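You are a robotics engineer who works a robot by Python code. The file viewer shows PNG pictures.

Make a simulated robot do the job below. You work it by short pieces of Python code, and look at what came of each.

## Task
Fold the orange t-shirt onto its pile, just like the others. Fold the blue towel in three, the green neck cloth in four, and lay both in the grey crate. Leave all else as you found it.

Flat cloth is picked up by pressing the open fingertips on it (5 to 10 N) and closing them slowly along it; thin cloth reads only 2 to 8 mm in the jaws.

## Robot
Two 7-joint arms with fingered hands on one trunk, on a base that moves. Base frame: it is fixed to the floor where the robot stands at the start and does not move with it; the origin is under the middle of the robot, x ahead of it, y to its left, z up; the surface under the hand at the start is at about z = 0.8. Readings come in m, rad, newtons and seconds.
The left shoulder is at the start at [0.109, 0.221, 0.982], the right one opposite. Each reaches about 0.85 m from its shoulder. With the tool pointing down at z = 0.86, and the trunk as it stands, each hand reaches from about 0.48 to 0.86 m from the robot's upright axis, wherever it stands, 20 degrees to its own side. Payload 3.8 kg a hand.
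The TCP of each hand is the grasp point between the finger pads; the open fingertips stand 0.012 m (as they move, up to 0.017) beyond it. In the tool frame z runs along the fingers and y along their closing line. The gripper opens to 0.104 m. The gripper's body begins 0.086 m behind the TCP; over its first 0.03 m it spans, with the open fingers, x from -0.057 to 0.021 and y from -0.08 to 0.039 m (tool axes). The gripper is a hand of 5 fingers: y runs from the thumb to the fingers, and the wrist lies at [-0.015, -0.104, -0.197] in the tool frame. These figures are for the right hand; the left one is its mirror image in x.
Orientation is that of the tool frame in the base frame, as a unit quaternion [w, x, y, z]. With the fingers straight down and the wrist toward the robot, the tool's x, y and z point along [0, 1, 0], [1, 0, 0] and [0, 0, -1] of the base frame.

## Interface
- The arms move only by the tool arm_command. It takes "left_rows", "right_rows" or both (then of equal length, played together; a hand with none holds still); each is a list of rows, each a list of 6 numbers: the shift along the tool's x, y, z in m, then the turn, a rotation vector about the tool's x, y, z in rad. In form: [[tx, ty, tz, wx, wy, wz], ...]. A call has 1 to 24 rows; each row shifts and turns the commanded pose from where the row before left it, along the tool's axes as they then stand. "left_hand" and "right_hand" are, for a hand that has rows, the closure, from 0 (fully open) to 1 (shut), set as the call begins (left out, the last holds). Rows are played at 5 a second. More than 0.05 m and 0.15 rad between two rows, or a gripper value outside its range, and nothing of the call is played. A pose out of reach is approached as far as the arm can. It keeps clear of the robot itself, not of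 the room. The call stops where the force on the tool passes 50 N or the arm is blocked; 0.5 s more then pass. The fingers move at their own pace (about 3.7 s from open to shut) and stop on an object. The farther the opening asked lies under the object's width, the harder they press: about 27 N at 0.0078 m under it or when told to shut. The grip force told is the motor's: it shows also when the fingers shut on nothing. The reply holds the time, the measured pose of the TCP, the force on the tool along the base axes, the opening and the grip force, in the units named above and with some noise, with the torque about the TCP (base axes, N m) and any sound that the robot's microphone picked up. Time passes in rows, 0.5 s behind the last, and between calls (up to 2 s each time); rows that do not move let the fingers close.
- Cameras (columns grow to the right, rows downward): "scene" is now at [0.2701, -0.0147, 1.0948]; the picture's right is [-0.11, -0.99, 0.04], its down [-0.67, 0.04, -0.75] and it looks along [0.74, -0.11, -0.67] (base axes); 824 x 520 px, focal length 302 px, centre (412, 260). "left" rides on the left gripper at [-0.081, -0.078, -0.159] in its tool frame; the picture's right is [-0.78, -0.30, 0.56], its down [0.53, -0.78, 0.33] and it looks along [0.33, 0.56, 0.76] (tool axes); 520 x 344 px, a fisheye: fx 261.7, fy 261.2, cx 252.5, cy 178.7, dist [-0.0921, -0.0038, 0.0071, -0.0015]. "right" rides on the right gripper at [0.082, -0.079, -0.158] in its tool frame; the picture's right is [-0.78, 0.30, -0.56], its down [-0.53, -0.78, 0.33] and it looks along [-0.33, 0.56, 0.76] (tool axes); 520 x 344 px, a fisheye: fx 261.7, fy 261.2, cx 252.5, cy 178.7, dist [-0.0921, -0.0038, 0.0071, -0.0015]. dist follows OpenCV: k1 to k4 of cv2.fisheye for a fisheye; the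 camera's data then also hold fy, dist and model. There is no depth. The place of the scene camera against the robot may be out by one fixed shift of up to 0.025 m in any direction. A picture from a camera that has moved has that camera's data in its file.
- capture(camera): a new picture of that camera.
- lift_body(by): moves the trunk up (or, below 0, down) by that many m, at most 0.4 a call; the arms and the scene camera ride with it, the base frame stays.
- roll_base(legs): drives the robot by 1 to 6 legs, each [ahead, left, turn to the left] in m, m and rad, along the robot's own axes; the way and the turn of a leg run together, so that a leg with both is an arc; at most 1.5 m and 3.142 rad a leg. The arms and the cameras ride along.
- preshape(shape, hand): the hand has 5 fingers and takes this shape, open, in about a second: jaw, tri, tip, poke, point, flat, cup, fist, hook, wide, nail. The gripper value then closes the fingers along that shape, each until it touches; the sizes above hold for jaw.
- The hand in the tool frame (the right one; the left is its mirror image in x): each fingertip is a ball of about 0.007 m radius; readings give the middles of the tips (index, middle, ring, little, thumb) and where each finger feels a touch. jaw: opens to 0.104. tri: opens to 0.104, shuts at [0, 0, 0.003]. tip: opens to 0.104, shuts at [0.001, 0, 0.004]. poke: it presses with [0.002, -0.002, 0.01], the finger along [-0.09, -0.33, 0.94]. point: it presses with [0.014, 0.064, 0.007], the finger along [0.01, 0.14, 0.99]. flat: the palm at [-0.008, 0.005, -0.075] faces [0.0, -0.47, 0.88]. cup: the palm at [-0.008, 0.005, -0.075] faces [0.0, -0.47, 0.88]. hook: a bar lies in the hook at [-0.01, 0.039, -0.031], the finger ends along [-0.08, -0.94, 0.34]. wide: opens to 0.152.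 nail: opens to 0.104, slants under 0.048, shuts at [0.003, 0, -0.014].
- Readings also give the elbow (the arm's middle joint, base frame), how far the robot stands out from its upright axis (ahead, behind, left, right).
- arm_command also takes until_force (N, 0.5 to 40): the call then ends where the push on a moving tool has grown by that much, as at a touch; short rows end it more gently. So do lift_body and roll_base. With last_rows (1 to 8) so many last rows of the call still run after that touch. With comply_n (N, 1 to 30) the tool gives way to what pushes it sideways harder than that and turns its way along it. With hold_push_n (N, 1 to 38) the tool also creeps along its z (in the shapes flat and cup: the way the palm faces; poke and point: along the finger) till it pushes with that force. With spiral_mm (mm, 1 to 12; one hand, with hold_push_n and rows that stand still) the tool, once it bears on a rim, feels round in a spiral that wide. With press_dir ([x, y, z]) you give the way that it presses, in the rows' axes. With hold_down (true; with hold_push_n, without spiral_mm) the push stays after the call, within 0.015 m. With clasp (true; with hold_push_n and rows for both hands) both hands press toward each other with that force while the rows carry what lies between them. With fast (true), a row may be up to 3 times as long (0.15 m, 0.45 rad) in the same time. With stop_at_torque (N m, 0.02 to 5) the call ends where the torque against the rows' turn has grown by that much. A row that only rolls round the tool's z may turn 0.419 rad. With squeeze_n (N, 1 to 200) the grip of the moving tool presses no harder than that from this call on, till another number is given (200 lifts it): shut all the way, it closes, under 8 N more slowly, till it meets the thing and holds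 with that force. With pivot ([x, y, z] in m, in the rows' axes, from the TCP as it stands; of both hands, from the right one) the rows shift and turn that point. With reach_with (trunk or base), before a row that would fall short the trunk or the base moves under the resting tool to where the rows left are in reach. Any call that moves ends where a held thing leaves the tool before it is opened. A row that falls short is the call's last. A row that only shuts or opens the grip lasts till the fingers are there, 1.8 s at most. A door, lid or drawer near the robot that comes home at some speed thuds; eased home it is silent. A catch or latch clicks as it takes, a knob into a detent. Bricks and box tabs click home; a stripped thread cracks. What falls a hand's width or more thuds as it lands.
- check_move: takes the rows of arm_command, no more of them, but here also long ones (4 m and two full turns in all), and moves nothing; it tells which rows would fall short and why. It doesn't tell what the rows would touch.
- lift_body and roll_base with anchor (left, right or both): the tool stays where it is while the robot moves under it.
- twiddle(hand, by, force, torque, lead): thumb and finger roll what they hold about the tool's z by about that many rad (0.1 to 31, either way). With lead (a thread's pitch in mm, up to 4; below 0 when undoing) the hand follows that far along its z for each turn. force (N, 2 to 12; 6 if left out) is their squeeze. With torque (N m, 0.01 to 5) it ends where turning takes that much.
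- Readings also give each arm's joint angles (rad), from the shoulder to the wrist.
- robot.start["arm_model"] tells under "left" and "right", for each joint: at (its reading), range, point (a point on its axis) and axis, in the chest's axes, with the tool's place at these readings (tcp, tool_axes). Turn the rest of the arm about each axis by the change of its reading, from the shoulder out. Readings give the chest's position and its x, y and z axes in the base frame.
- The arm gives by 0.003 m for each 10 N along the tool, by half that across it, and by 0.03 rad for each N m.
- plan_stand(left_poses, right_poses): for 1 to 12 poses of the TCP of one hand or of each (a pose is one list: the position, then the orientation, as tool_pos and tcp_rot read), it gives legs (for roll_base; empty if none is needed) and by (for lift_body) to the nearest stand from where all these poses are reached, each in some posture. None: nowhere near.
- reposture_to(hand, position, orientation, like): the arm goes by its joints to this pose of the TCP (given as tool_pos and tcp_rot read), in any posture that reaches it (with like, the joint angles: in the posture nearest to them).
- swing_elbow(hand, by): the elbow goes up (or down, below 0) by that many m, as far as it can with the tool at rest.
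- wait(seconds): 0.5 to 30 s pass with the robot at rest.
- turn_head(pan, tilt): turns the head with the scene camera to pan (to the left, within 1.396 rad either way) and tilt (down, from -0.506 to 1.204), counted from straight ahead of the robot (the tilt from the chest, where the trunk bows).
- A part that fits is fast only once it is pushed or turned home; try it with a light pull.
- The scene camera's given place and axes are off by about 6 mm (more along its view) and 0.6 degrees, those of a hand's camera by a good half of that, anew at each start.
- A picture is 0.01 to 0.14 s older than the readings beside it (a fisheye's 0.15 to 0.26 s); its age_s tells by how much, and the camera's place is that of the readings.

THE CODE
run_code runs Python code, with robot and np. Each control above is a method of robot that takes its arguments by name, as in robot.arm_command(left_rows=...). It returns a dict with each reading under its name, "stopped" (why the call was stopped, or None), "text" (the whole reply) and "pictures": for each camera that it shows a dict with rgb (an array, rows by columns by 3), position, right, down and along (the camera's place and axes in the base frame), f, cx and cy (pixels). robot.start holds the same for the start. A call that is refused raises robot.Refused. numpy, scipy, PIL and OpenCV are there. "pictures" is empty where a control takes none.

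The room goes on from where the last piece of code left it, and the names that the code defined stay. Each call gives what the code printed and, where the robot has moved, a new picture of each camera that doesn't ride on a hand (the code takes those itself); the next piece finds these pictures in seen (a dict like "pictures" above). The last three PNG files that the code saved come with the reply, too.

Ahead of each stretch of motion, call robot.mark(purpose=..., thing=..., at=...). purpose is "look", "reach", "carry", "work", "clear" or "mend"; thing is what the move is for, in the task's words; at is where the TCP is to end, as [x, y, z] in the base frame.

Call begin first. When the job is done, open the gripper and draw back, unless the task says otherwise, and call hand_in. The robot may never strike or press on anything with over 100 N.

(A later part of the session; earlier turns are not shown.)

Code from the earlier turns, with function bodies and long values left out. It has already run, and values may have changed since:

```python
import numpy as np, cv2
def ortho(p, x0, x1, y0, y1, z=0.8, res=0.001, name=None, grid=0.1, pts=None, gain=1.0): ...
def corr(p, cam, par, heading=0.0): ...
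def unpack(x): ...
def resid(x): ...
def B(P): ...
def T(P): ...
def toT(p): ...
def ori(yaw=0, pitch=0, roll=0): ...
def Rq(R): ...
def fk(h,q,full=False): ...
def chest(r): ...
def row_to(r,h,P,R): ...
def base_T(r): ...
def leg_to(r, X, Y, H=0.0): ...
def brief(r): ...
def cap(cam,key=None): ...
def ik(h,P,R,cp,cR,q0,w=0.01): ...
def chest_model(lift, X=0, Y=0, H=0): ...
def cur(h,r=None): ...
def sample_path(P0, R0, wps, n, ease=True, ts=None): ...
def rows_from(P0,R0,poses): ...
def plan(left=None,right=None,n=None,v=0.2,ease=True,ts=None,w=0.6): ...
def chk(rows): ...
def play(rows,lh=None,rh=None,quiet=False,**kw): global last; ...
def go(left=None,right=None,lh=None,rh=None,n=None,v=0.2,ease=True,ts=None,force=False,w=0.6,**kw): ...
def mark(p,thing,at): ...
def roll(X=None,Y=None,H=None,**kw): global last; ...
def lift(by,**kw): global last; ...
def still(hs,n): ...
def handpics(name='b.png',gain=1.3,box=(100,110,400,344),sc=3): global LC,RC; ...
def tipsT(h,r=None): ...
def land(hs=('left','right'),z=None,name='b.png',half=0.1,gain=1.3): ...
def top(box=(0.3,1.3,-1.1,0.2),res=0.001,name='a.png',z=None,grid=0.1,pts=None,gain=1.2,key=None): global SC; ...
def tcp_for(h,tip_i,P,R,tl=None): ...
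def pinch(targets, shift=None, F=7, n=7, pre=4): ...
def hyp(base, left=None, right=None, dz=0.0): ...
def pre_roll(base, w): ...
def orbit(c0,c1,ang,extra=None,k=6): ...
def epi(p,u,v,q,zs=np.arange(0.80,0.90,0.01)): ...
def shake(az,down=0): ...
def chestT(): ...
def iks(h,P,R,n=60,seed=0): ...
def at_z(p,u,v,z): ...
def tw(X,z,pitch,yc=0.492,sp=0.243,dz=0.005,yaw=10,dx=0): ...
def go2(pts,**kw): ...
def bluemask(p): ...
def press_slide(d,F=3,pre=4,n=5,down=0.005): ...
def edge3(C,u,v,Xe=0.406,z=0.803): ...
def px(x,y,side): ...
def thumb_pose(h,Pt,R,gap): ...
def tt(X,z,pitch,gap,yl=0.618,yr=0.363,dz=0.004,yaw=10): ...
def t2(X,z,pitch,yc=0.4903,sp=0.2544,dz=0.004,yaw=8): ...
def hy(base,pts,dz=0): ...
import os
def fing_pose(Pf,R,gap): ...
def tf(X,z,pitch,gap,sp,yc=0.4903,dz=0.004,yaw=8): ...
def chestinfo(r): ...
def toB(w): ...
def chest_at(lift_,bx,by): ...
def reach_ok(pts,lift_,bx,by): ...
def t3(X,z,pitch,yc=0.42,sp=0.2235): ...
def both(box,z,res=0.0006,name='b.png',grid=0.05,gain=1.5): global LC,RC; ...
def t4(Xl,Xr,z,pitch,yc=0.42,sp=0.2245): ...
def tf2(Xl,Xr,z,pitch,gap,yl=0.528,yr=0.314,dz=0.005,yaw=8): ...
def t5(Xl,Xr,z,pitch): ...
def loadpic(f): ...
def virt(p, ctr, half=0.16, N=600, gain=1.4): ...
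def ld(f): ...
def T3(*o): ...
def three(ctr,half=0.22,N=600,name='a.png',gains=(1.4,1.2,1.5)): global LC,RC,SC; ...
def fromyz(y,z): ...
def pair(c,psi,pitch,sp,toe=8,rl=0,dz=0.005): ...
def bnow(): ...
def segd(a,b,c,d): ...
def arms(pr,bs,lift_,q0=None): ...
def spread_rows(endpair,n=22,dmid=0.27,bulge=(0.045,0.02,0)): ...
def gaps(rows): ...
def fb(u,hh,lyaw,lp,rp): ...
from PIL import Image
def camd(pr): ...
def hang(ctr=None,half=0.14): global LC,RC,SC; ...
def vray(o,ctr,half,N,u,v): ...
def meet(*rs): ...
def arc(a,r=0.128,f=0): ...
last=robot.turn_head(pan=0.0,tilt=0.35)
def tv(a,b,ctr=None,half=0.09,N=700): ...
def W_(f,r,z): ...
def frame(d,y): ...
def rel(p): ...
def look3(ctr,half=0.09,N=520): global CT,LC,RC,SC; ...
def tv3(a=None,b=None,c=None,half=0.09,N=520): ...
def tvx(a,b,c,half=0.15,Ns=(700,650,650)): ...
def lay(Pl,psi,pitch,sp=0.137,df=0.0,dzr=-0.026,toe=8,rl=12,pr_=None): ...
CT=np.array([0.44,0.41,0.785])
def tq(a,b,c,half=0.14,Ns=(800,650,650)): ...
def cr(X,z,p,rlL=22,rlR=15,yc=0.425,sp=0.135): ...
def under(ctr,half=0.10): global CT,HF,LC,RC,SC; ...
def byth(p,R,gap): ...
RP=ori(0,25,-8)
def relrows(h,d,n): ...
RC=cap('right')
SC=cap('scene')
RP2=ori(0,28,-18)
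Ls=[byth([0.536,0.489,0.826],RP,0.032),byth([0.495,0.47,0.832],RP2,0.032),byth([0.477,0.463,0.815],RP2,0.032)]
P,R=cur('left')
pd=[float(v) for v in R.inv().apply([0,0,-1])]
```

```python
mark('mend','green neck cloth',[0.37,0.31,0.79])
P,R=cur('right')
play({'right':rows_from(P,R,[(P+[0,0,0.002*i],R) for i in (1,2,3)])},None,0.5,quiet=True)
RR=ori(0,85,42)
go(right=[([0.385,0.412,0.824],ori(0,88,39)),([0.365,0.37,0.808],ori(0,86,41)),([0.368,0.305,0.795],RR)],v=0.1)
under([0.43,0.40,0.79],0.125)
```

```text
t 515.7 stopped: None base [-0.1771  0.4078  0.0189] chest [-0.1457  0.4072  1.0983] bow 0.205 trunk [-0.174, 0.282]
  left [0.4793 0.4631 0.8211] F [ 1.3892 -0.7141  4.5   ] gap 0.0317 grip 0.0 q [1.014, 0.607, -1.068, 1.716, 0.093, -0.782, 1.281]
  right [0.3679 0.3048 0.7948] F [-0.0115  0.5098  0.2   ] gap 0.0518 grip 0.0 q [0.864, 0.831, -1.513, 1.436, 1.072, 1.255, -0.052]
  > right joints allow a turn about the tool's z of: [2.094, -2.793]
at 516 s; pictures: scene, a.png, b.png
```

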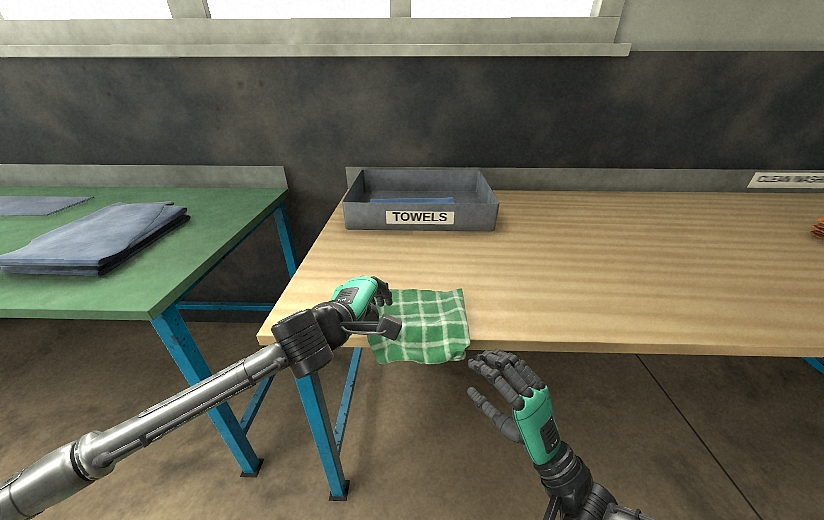

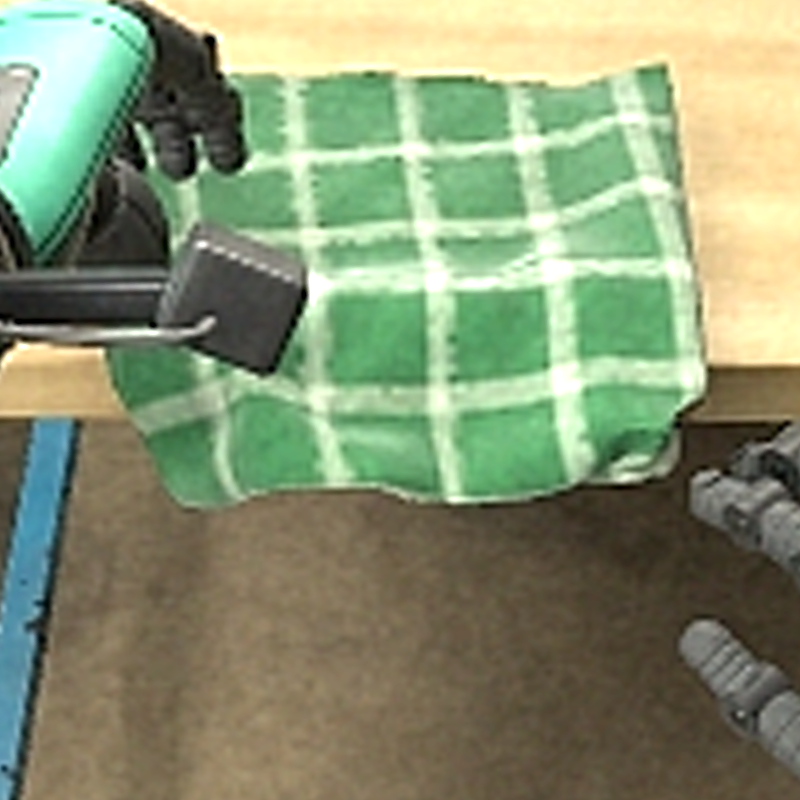

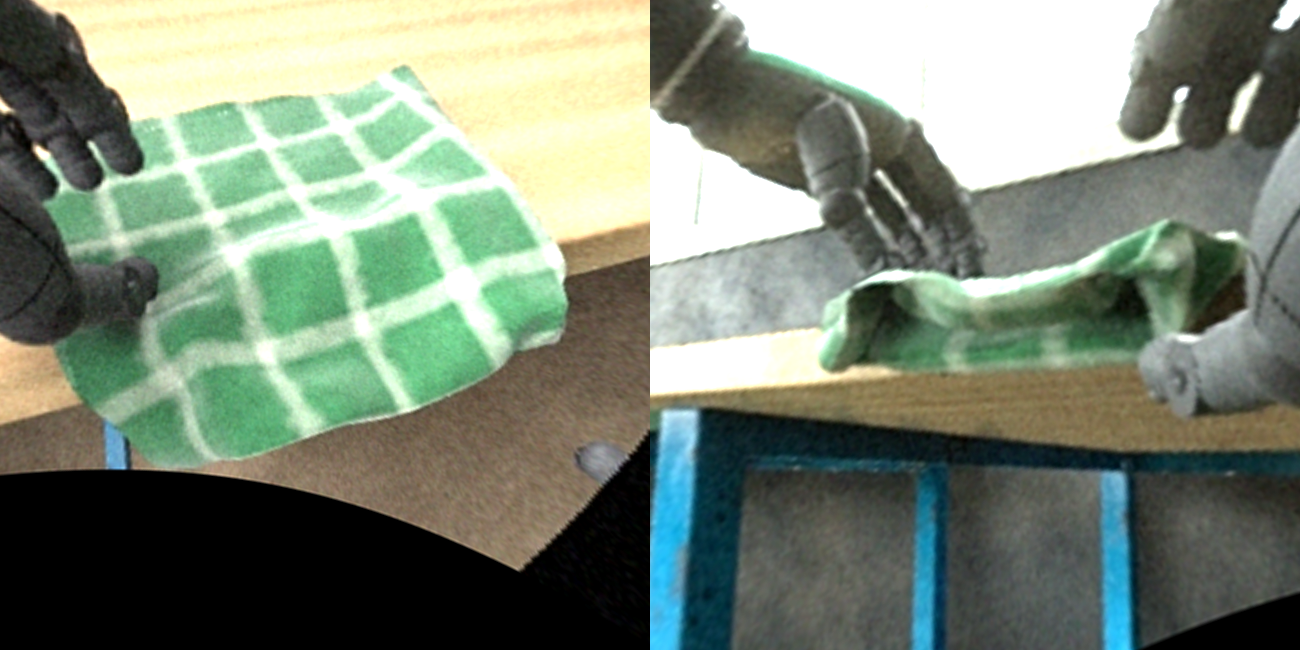

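```python
for nm,a,b,c in (('top corner',(180,503),(155,467),(183,369)),('e9',(240,497),(212,458),None),('e8',(340,483),(312,428),None),('e7',(455,502),(407,408),None),('e6',(583,477),(505,362),None),('centre top',(700,395),(562,290),None),('centre bot',(672,465),(558,335),None),('x96',(215,400),(175,378),None)):
    print(nm,tq(a,b,c,half=HF))
for u,v in ((225,363),(305,368),(405,370)):
    o,d=vray(RC['position'],CT,HF,650,u,v); print([np.round(o+d*(X-o[0])/d[0],3) for X in (0.41,0.42)])
Image.fromarray(virt(RC,[0.41,0.43,0.785],0.06,800,2.2)).save('a.png')
```

```text
top corner (array([0.406, 0.466, 0.773]), 0.0119)
e9 (array([0.392, 0.449, 0.789]), 0.0017)
e8 (array([0.387, 0.418, 0.801]), 0.0007)
e7 (array([0.388, 0.384, 0.79 ]), 0.0006)
e6 (array([0.391, 0.346, 0.797]), 0.0012)
centre top (array([0.413, 0.311, 0.805]), 0.0048)
centre bot (array([0.397, 0.319, 0.795]), 0.0019)
x96 (array([0.412, 0.455, 0.81 ]), 0.0001)
[array([0.41 , 0.432, 0.775]), array([0.42 , 0.44 , 0.777])]
[array([0.41 , 0.396, 0.77 ]), array([0.42 , 0.402, 0.772])]
[array([0.41 , 0.357, 0.767]), array([0.42 , 0.362, 0.768])]
at 516 s; pictures: a.png
```

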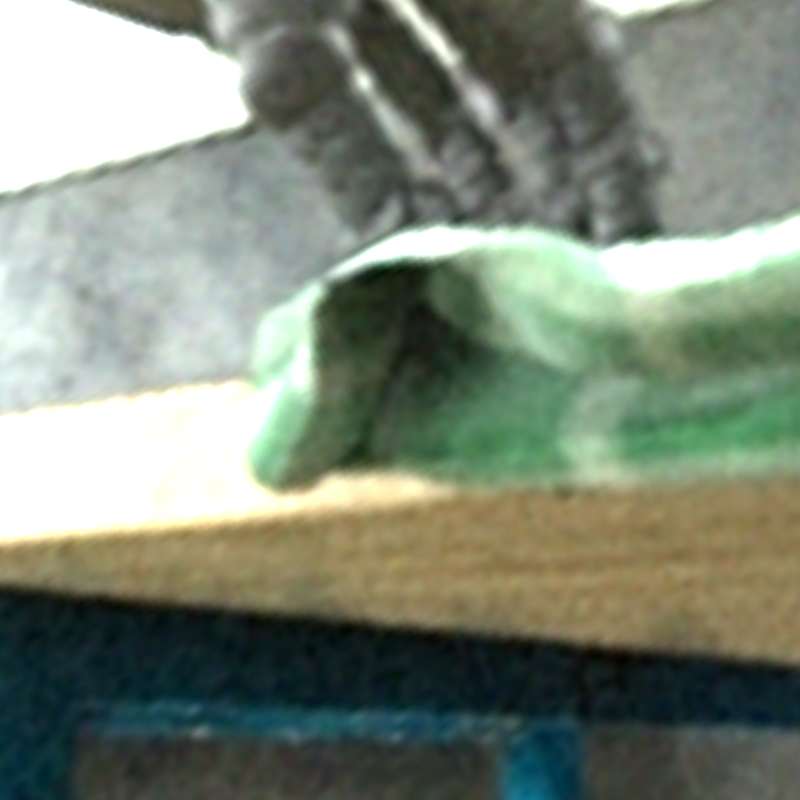

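```python
mark('mend','green neck cloth',[0.43,0.435,0.81])
RR=ori(0,86,40); gR=0.044
Rs=[byth([0.375,0.37,0.768],RR,gR),byth([0.395,0.425,0.771],RR,gR),byth([0.418,0.438,0.783],RR,gR)]
Ls=[byth([0.465,0.466,0.826],RP2,0.032),byth([0.495,0.482,0.834],ori(0,26,-12),0.032),byth([0.508,0.488,0.824],RP,0.032)]
print([camd((a,b)) for a,b in zip(Ls,Rs)])
go(left=Ls,right=Rs,rh=1-gR/0.104,v=0.09,quiet=True)
print(np.round(tipsT('left')[4],3),np.round(tipsT('right'),3))
LC=cap('left'); ortho(LC,0.40,0.62,0.32,0.54,z=0.802,res=0.0003,name='b.png',grid=0.02,pts=tipsT('left'),gain=1.2)
RC=cap('right'); SC=cap('scene')
Image.fromarray(np.hstack([virt(SC,[0.46,0.42,0.80],0.14,650,1.2),virt(RC,[0.42,0.45,0.79],0.08,650,2.0)])).save('a.png')
```

```text
[0.286, 0.283, 0.258]
[0.509 0.488 0.821] [[0.42  0.444 0.844]
 [0.431 0.431 0.843]
 [0.439 0.417 0.843]
 [0.44  0.398 0.844]
 [0.419 0.439 0.785]]
at 519 s; pictures: scene, b.png, a.png
```

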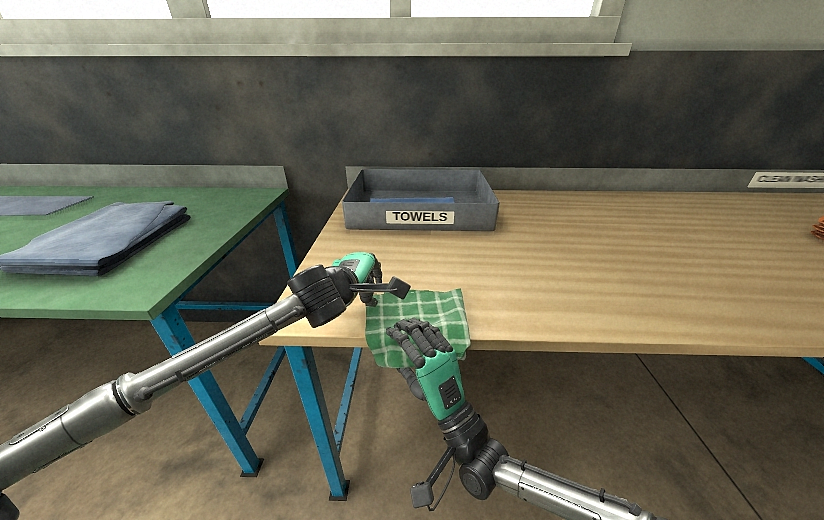

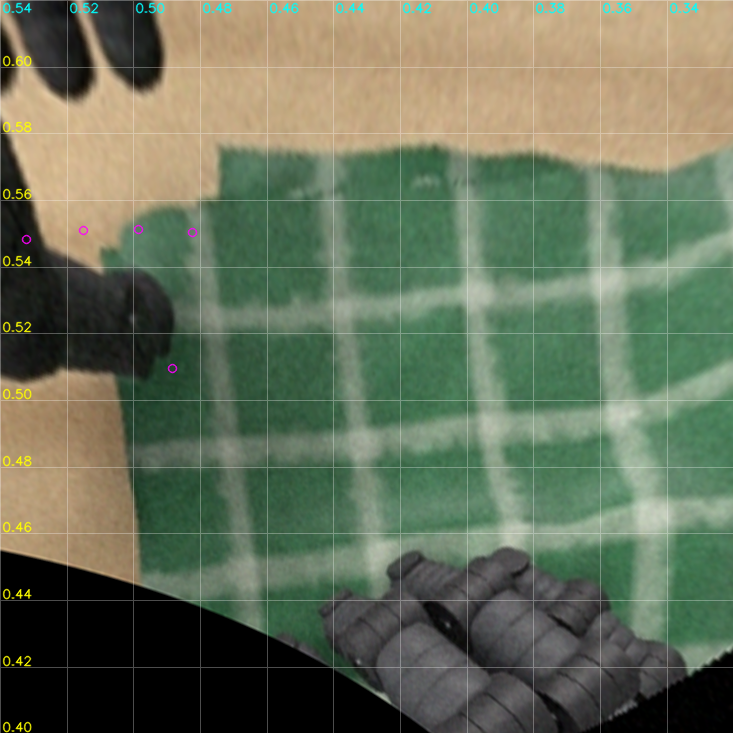

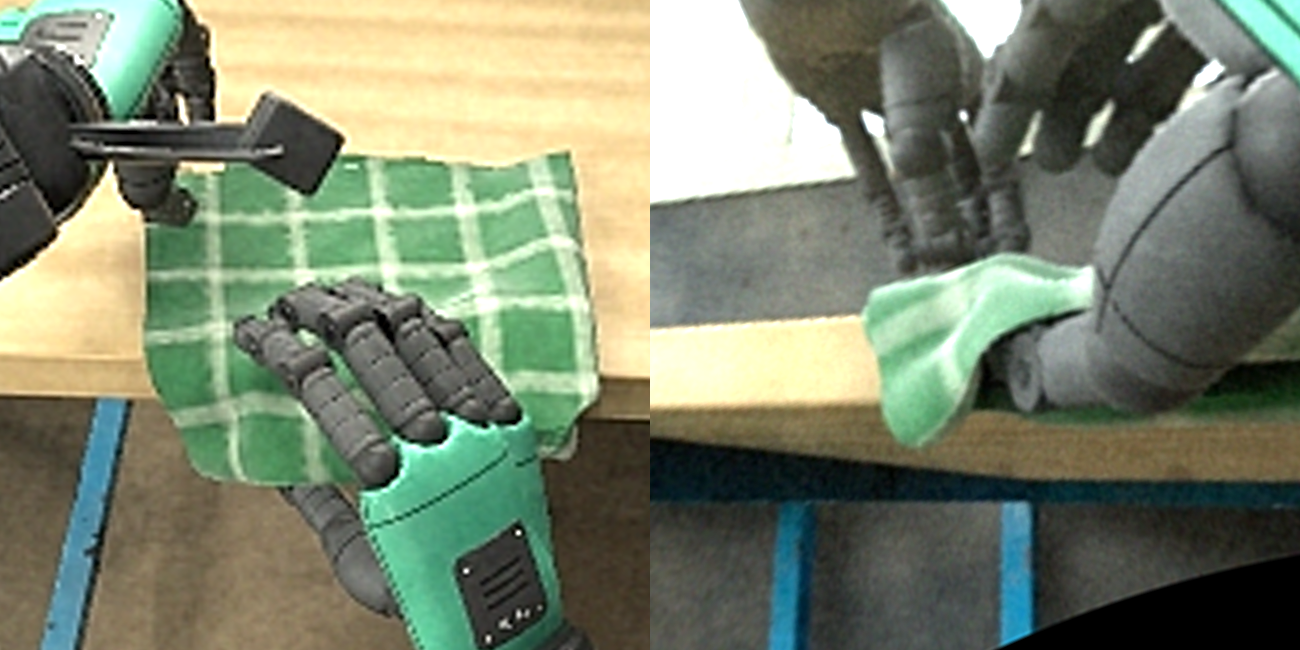

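```python
P,R=cur('right')
play({'right':rows_from(P,R,[(P+[0.002*i,0,0.0003*i],R) for i in range(1,13)])},until_force=2.5,quiet=True)
print(last['stopped'],T(last['right_wrist_force']),np.round(tipsT('right')[4],3))
go(left=[byth([0.506,0.496,0.811],RP,0.032)],n=3,quiet=True)
P,R=cur('left'); pd=[float(v) for v in R.inv().apply([0,0,-1])]
play({'left':rows_from(P,R,[(P-[0,0,0.002],R)]*6)},hold_push_n=3.0,press_dir=pd,quiet=True)
print(T(last['left_wrist_force']),np.round(tipsT('left')[4],3),last['stopped'],T(last['right_wrist_force']))
RC=cap('right'); Image.fromarray(virt(RC,[0.42,0.44,0.785],0.06,700,2.2)).save('a.png')
```

```text
stopped in row 10 (right hand): the force on the tool changed by as much as was asked; the commanded pose now lies on the row's line, as far along as the tool got [-1.9426  0.8978  0.4   ] [0.434 0.44  0.786]
[ 0.3043 -0.4443  3.5   ] [0.508 0.497 0.807] None [-3.4616  1.2756  0.2   ]
at 524 s; pictures: scene, a.png
```

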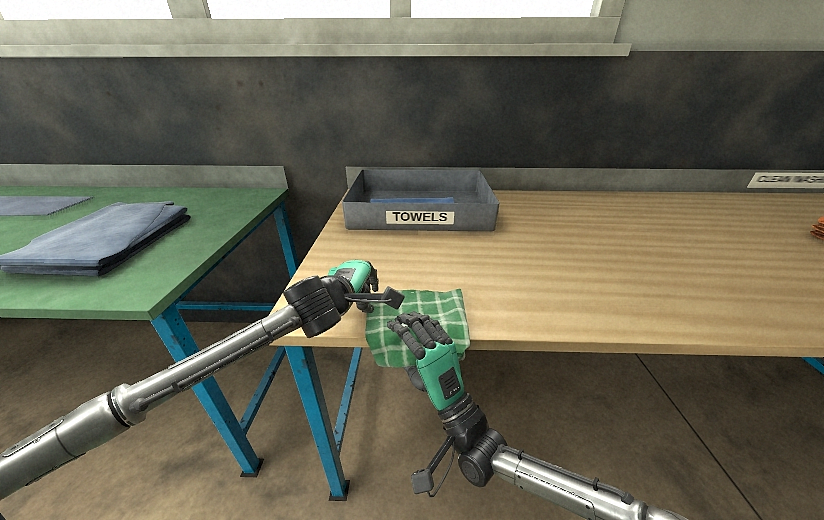

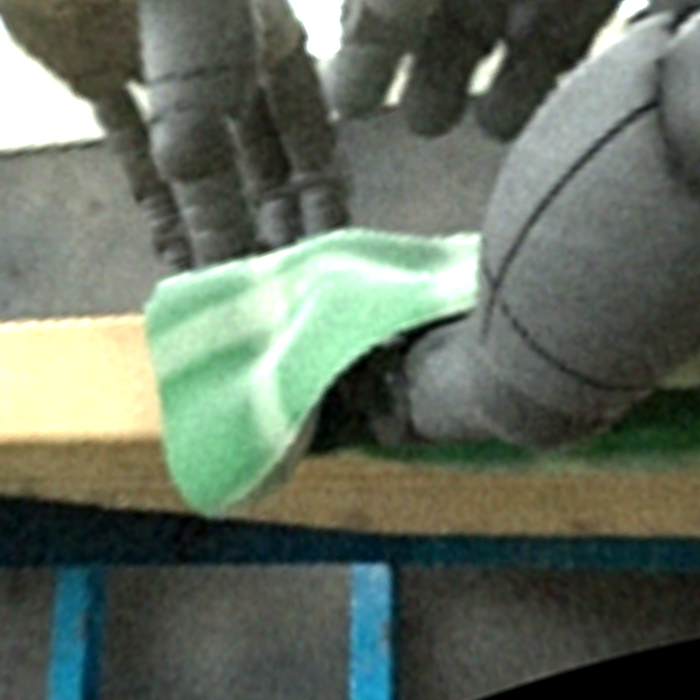

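```python
play({'left':relrows('left',[0.027,-0.008,0],7)})
LC=cap('left'); ortho(LC,0.40,0.62,0.32,0.54,z=0.802,res=0.0003,name='b.png',grid=0.02,pts=tipsT('left'),gain=1.2)
RC=cap('right'); SC=cap('scene')
Image.fromarray(np.hstack([virt(SC,[0.46,0.42,0.80],0.14,650,1.2),virt(RC,[0.42,0.44,0.785],0.06,650,2.2)])).save('a.png')
```

```text
t 526.8 stopped: None base [-0.1771  0.4078  0.0189] chest [-0.1459  0.4076  1.098 ] bow 0.205 trunk [-0.174, 0.283]
  left [0.5533 0.4877 0.8194] F [-0.6613 -0.2503  3.2   ] gap 0.032 grip 0.0 q [1.196, 0.45, -1.115, 1.368, 0.216, -0.801, 1.096]
  right [0.434  0.4367 0.8157] F [-2.1596  0.9518  0.1   ] gap 0.0446 grip 0.1 q [0.962, 0.447, -1.47, 1.196, 1.15, 1.101, -0.166]
  > left joints allow a turn about the tool's z of: [0.524, -1.571]
at 527 s; pictures: scene, b.png, a.png
```

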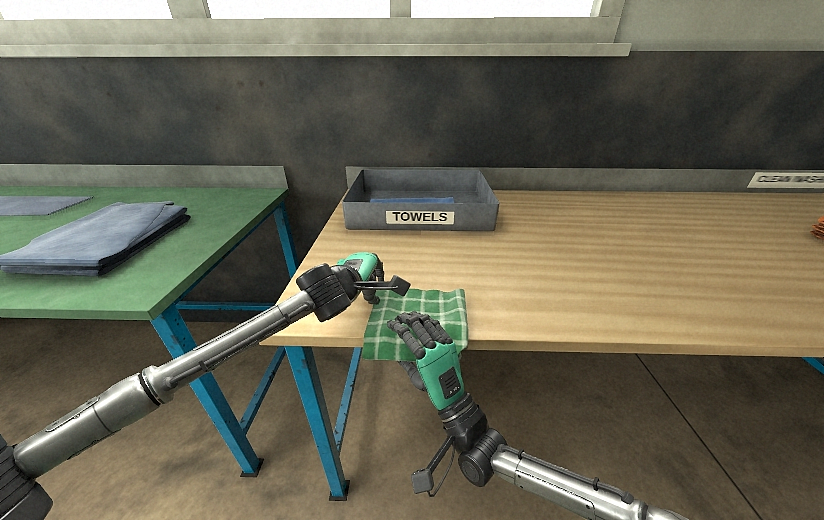

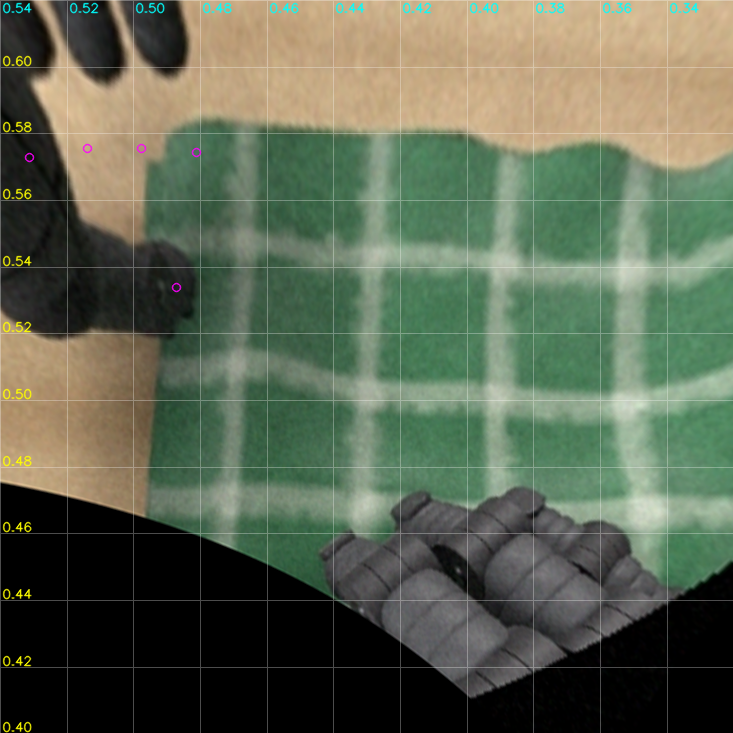

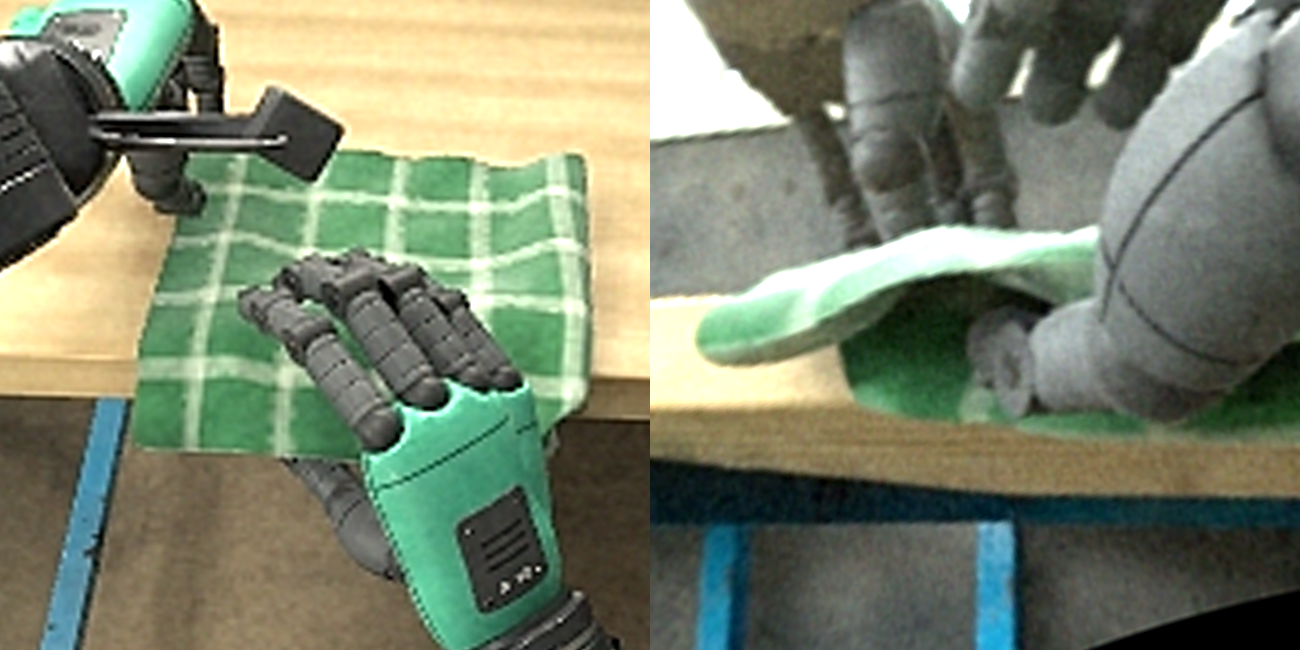

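```python
c1_,c2_=[0.46,0.42,0.80],[0.42,0.44,0.785]
for nm,a,b in (('top corner',(135,447),(52,357)),('e9',(191,450),(148,352)),('x96',(197,372),(172,275))):
    P,e=meet(vray(SC['position'],c1_,0.14,650,*a),vray(RC['position'],c2_,0.06,650,*b)); print(nm,np.round(P,3),round(e,4))
for u,v in ((202,395),(325,422),(500,435),(190,345)):
    o,d=vray(RC['position'],c2_,0.06,650,u,v); print([np.round(o+d*(X-o[0])/d[0],3) for X in (0.428,0.438)])
```

```text
top corner [0.407 0.493 0.779] 0.0035
e9 [0.406 0.471 0.779] 0.002
x96 [0.429 0.473 0.799] 0.002
[array([0.428, 0.468, 0.774]), array([0.438, 0.472, 0.775])]
[array([0.428, 0.442, 0.768]), array([0.438, 0.445, 0.769])]
[array([0.428, 0.41 , 0.765]), array([0.438, 0.411, 0.765])]
[array([0.428, 0.471, 0.784]), array([0.438, 0.475, 0.786])]
at 527 s; pictures: none, as the robot has not moved
```

```python
RR=cur('right')[1]
rows=plan(None,[([0.416,0.432,0.814],RR),([0.411,0.428,0.815],RR)],3,0.05,False,None,0.5); rows['right']+=[[0.0]*6]*5
play(rows,None,1.0,quiet=True)
play({'left':relrows('left',[0.0,-0.011,0],6),'right':relrows('right',[0.001,-0.023,0.0],6)},quiet=True)
print(cur('left')[0],cur('right')[0])
P,R=cur('right')
play({'right':rows_from(P,R,[(P+[0,0,0.002*i],R) for i in (1,2,3)])},None,0.55,quiet=True)
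RR=ori(0,85,42)
go(right=[([0.385,0.385,0.818],ori(0,86,40)),([0.372,0.345,0.803],ori(0,86,41)),([0.375,0.31,0.792],RR)],v=0.1)
LC=cap('left'); ortho(LC,0.40,0.62,0.32,0.54,z=0.802,res=0.0003,name='c.png',grid=0.02,pts=tipsT('left'),gain=1.2)
under([0.43,0.40,0.79],0.125)
```

```text
[0.5536 0.4778 0.8191] [0.4123 0.4048 0.8146]
t 533.3 stopped: None base [-0.1771  0.4078  0.0189] chest [-0.1457  0.4075  1.0978] bow 0.205 trunk [-0.174, 0.283]
  left [0.5537 0.4775 0.819 ] F [0.6613 0.2503 4.2   ] gap 0.0315 grip 0.0 q [1.196, 0.422, -1.115, 1.356, 0.197, -0.813, 1.105]
  right [0.3744 0.3091 0.7922] F [-0.2067  0.4661  0.3   ] gap 0.0445 grip 0.1 q [0.857, 0.81, -1.492, 1.419, 1.072, 1.234, -0.049]
  > right joints allow a turn about the tool's z of: [2.094, -2.967]
at 533 s; pictures: scene, c.png, a.png, b.png
```

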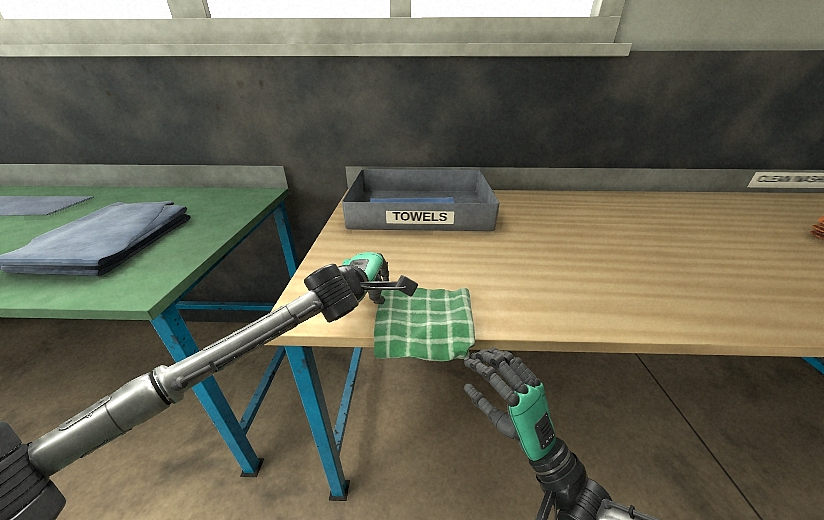

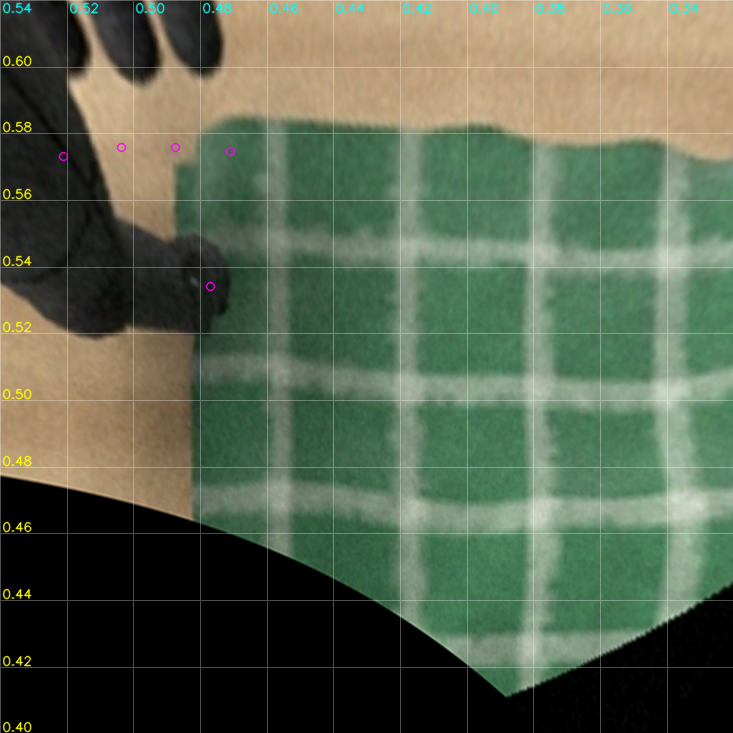

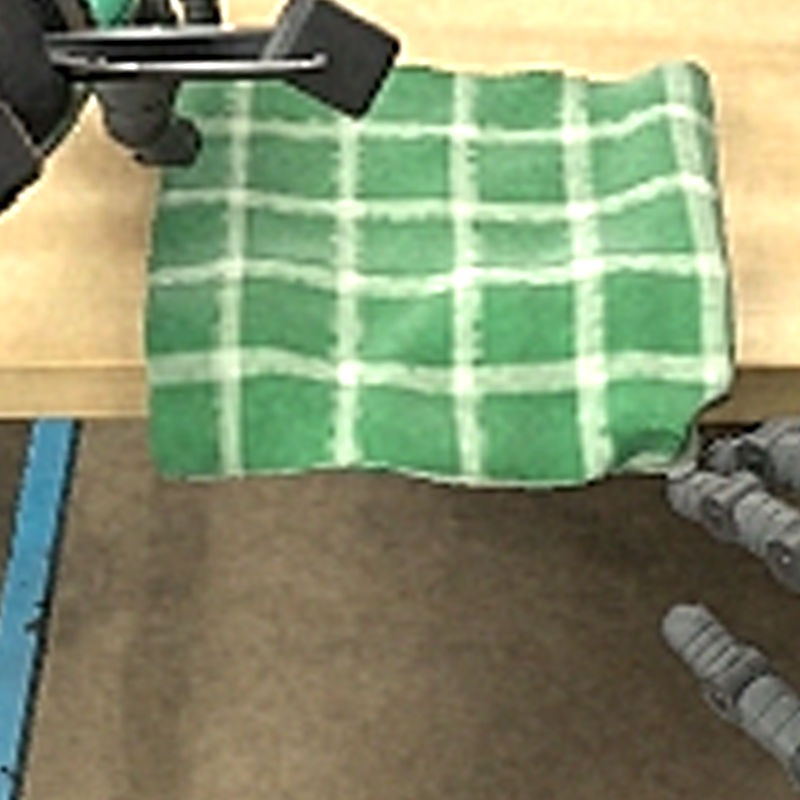

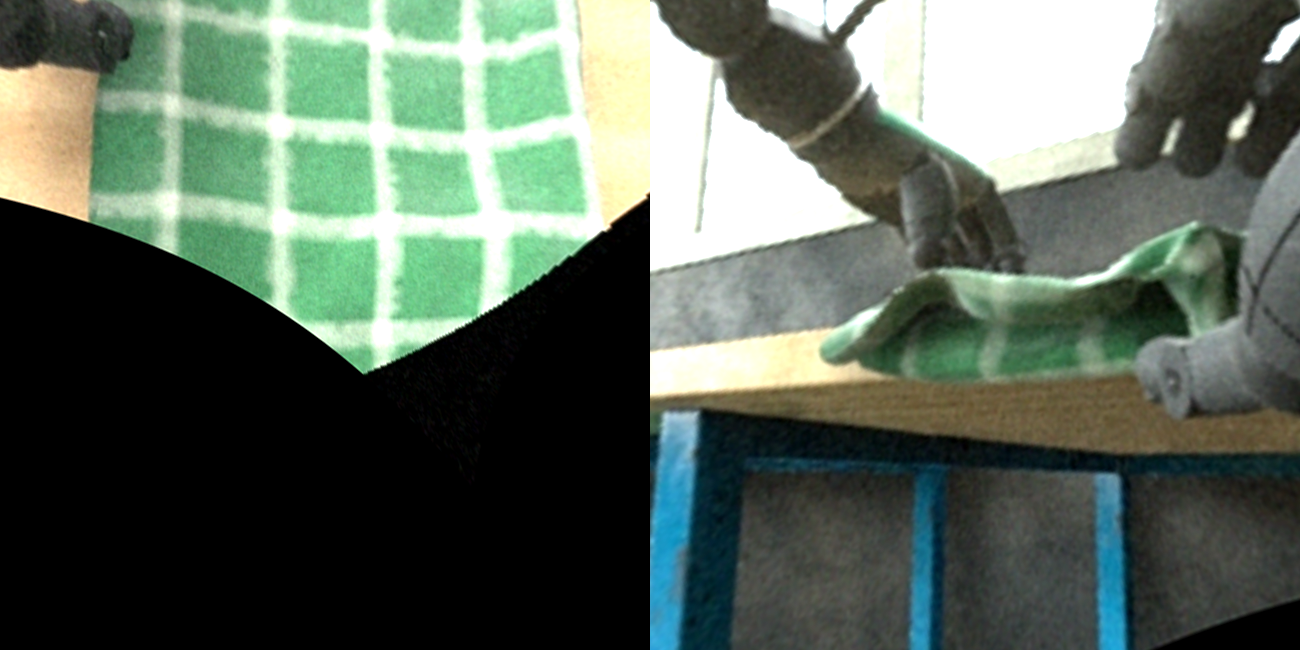

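```python
mark('reach','green neck cloth',[0.412,0.323,0.807])
gR=0.062
Rs=[byth([0.392,0.308,0.752],RR,gR),byth([0.424,0.324,0.753],RR,gR)]
go(right=Rs,rh=1-gR/0.104,v=0.06,quiet=True)
print(np.round(tipsT('right'),3),T(last['right_wrist_force']))
RC=cap('right'); SC=cap('scene'); im1=np.hstack([virt(SC,[0.42,0.33,0.79],0.07,500,1.2),virt(RC,[0.42,0.33,0.785],0.07,500,2.2)]); Image.fromarray(im1).save('a.png')
```

```text
[[0.429 0.331 0.828]
 [0.44  0.318 0.828]
 [0.448 0.302 0.827]
 [0.45  0.284 0.829]
 [0.425 0.326 0.753]] [0.1079 0.434  0.1   ]
at 535 s; pictures: scene, a.png
```

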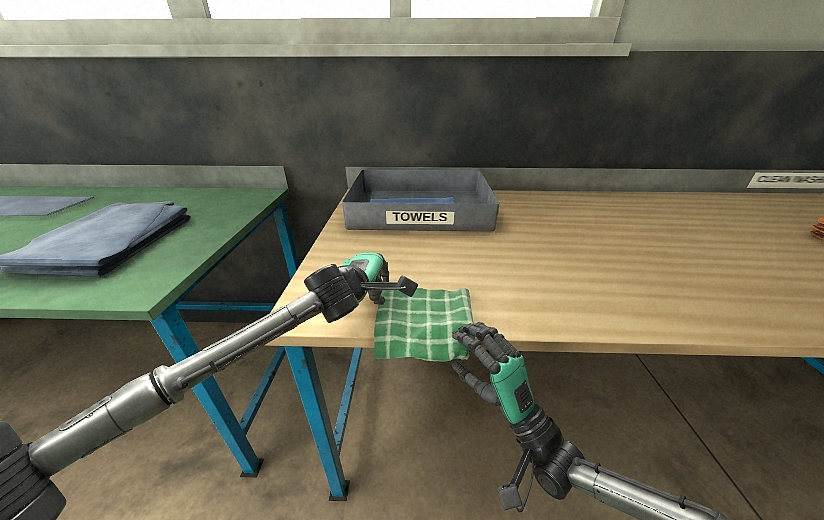

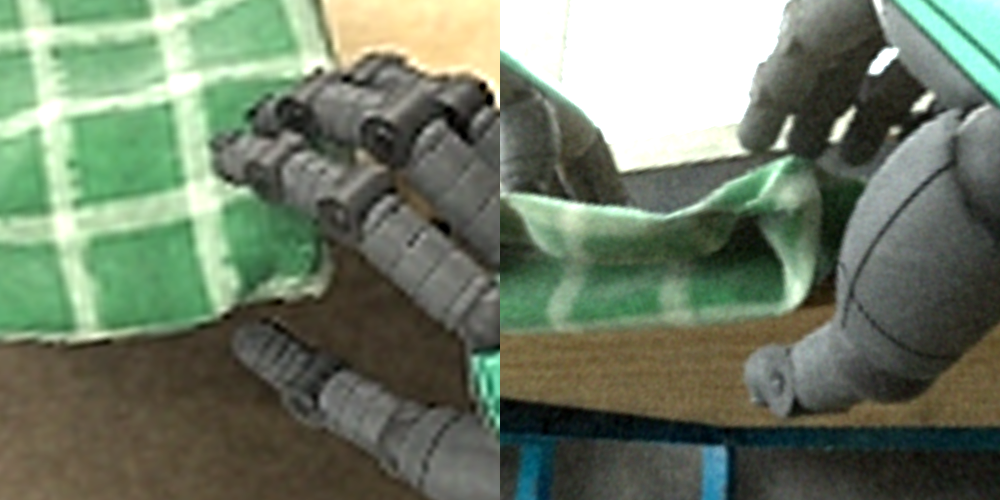

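```python
for nm,a,b in (('loop bot',(318,288),(292,308)),('top e6',(228,305),(195,218)),('thumb',(255,343),(265,375))):
    P,e=meet(vray(SC['position'],[0.42,0.33,0.79],0.07,500,*a),vray(RC['position'],[0.42,0.33,0.785],0.07,500,*b)); print(nm,np.round(P,3),round(e,4))
```

```text
loop bot [0.419 0.314 0.768] 0.0041
top e6 [0.402 0.339 0.789] 0.0002
thumb [0.42  0.327 0.75 ] 0.0015
at 535 s; pictures: none, as the robot has not moved
```

```python
go(right=[byth([0.434,0.326,0.757],RR,gR)],n=2,quiet=True)
P,R=cur('right')
rows=plan(None,[(P+[-0.002,0,0.008],R),(P+[-0.009,0,0.016],R),(np.array([0.421,0.324,0.816]),R)],10,0.05,False,None,0.5); rows['right']+=[[0.0]*6]*2
play(rows,None,1.0)
P,R=cur('right'); print(np.round(R.inv().apply(np.array(tipsT('right'))-P),3))
RL=ori(0,82,-25); gL=0.066
Ls=[byth([0.525,0.482,0.835],RP,0.032),([0.46,0.505,0.885],ori(0,42,-8)),([0.375,0.51,0.86],ori(0,66,-12)),byth([0.385,0.482,0.752],RL,gL)]
mark('reach','green neck cloth',[0.425,0.455,0.81])
rows=plan(Ls,None,None,0.15,True,None,0.55); t=chk(rows); print(len(rows['left']),t)
if 'every row' in t:
    play({'left':rows['left'][:5]},quiet=True); play({'left':rows['left'][5:]},1-gL/0.104,None)
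    under([0.425,0.41,0.79],0.11)
```

```text
t 538.5 stopped: None base [-0.1771  0.4078  0.0189] chest [-0.1458  0.4076  1.0983] bow 0.204 trunk [-0.174, 0.283]
  left [0.5538 0.4773 0.8192] F [ 0.8462 -0.1183  4.    ] gap 0.0314 grip 0.0 q [1.196, 0.422, -1.115, 1.354, 0.197, -0.812, 1.105]
  right [0.4212 0.3236 0.8159] F [0.2595 0.6728 0.    ] gap 0.0 grip 26.7 q [0.946, 0.733, -1.473, 1.325, 1.08, 1.161, 0.021]
  > right joints allow a turn about the tool's z of: [1.92, -2.967]
[[ 0.007  0.003  0.004]
 [-0.011  0.004  0.005]
 [-0.029  0.     0.   ]
 [-0.043  0.001 -0.012]
 [ 0.001 -0.011  0.004]]
15 every row is in reach
t 542.5 stopped: None base [-0.1771  0.4078  0.0189] chest [-0.1452  0.4071  1.0977] bow 0.205 trunk [-0.174, 0.283]
  left [0.3889 0.482  0.7916] F [ 0.1527 -0.6831  0.8   ] gap 0.0677 grip 0.1 q [0.691, 0.658, -1.276, 1.504, -1.927, -1.07, 2.704]
  right [0.4215 0.3235 0.8157] F [0.0103 0.4122 0.3   ] gap 0.0 grip 27.3 q [0.946, 0.735, -1.473, 1.328, 1.08, 1.161, 0.019]
  > left joints allow a turn about the tool's z of: [4.538, -3.665]
at 542 s; pictures: scene, a.png, b.png
```

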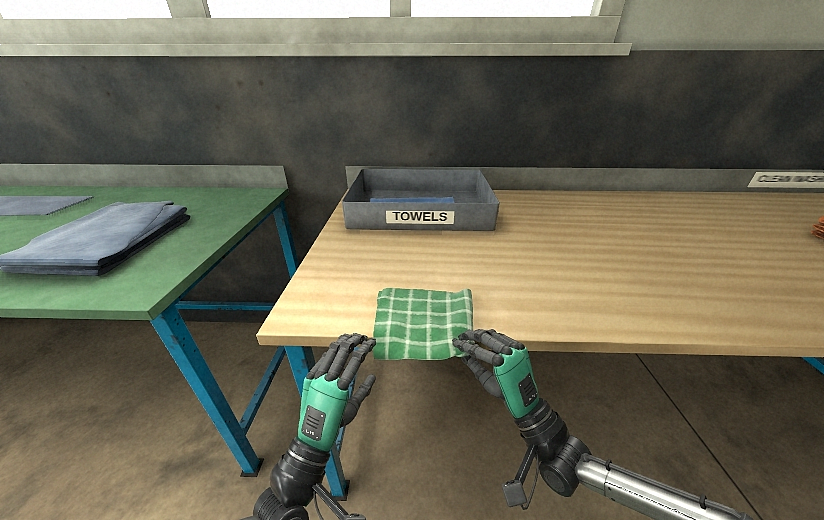

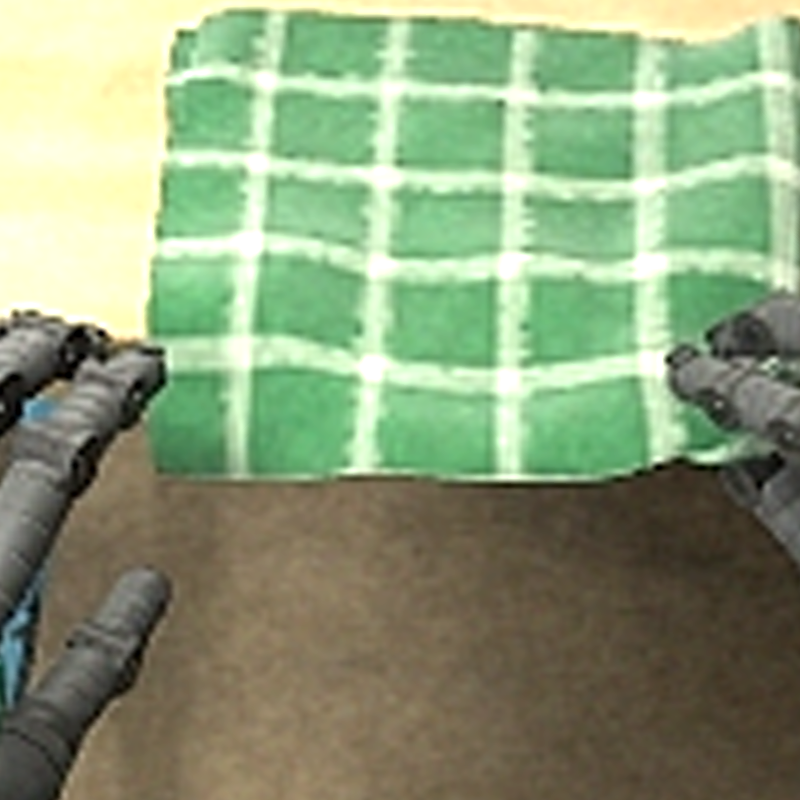

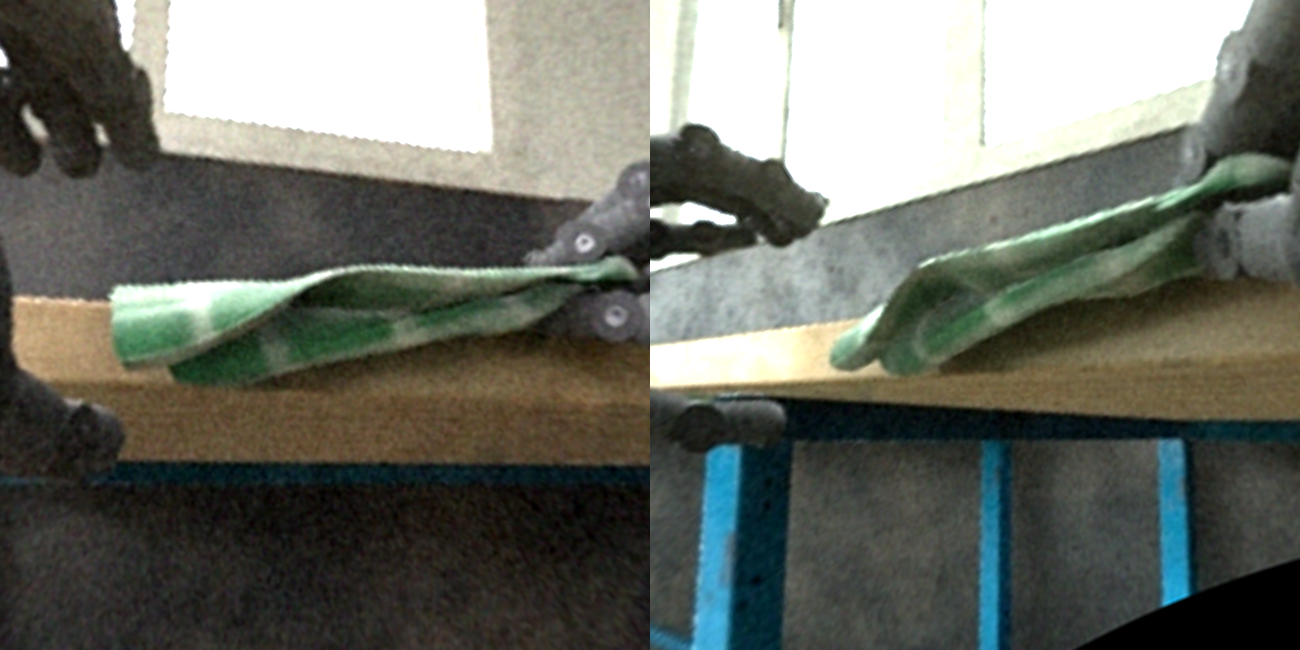

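```python
for nm,a,b,c in (('top corner',(158,476),(122,362),(188,366)),('top e9',(238,476),(205,340),(222,335)),('top e8',(362,476),(318,280),(272,265)),('bot corner',None,(176,378),(234,370)),('bot e9',None,(280,372),(277,357)),('bot e8',None,(408,340),(355,320)),('Lthumb',(147,590),(100,435),(115,420))):
    print(nm,tq(a,b,c,half=HF))
print(np.round(tipsT('left'),3))
```

```text
top corner (array([0.414, 0.474, 0.774]), 0.0067)
top e9 (array([0.409, 0.45 , 0.782]), 0.0079)
top e8 (array([0.397, 0.417, 0.8  ]), 0.0086)
bot corner (array([0.431, 0.458, 0.774]), 0.0035)
bot e9 (array([0.42 , 0.426, 0.776]), 0.0036)
bot e8 (array([0.409, 0.386, 0.785]), 0.002)
Lthumb (array([0.389, 0.478, 0.753]), 0.0057)
[[0.396 0.475 0.831]
 [0.403 0.49  0.83 ]
 [0.407 0.507 0.83 ]
 [0.401 0.526 0.831]
 [0.386 0.481 0.75 ]]
at 542 s; pictures: none, as the robot has not moved
```

```python
go(left=[byth([0.412,0.458,0.751],RL,gL),byth([0.436,0.445,0.756],RL,gL)],v=0.06,quiet=True)
P,R=cur('left'); print(np.round(tipsT('left')[4],3),T(last['left_wrist_force']))
rows=plan([(P+[-0.003,0,0.004],R),(P+[-0.009,0,0.009],R),(np.array([0.424,0.445,0.810]),R)],None,11,0.05,False,None,0.5); rows['left']+=[[0.0]*6]*2
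play(rows,1.0,None)
P,R=cur('left'); print(np.round(R.inv().apply(np.array(tipsT('left'))-P),3))
under([0.425,0.39,0.80],0.11)
```

```text
[0.437 0.445 0.755] [-0.0207 -0.8244  0.7   ]
t 547.5 stopped: None base [-0.1771  0.4078  0.0189] chest [-0.1454  0.4072  1.0977] bow 0.205 trunk [-0.174, 0.283]
  left [0.4244 0.4457 0.8108] F [ 0.186  -1.2905  0.9   ] gap 0.0038 grip 27.1 q [0.761, 0.539, -1.253, 1.426, -1.897, -0.991, 2.669]
  right [0.4213 0.3236 0.8158] F [0.1079 0.434  0.4   ] gap 0.0 grip 27.2 q [0.946, 0.735, -1.473, 1.326, 1.08, 1.161, 0.019]
  > left joints allow a turn about the tool's z of: [4.712, -3.316]
[[-0.006 -0.003  0.002]
 [ 0.01  -0.003  0.003]
 [ 0.026 -0.001  0.002]
 [ 0.043  0.041 -0.011]
 [-0.002 -0.019  0.002]]
at 547 s; pictures: scene, a.png, b.png
```

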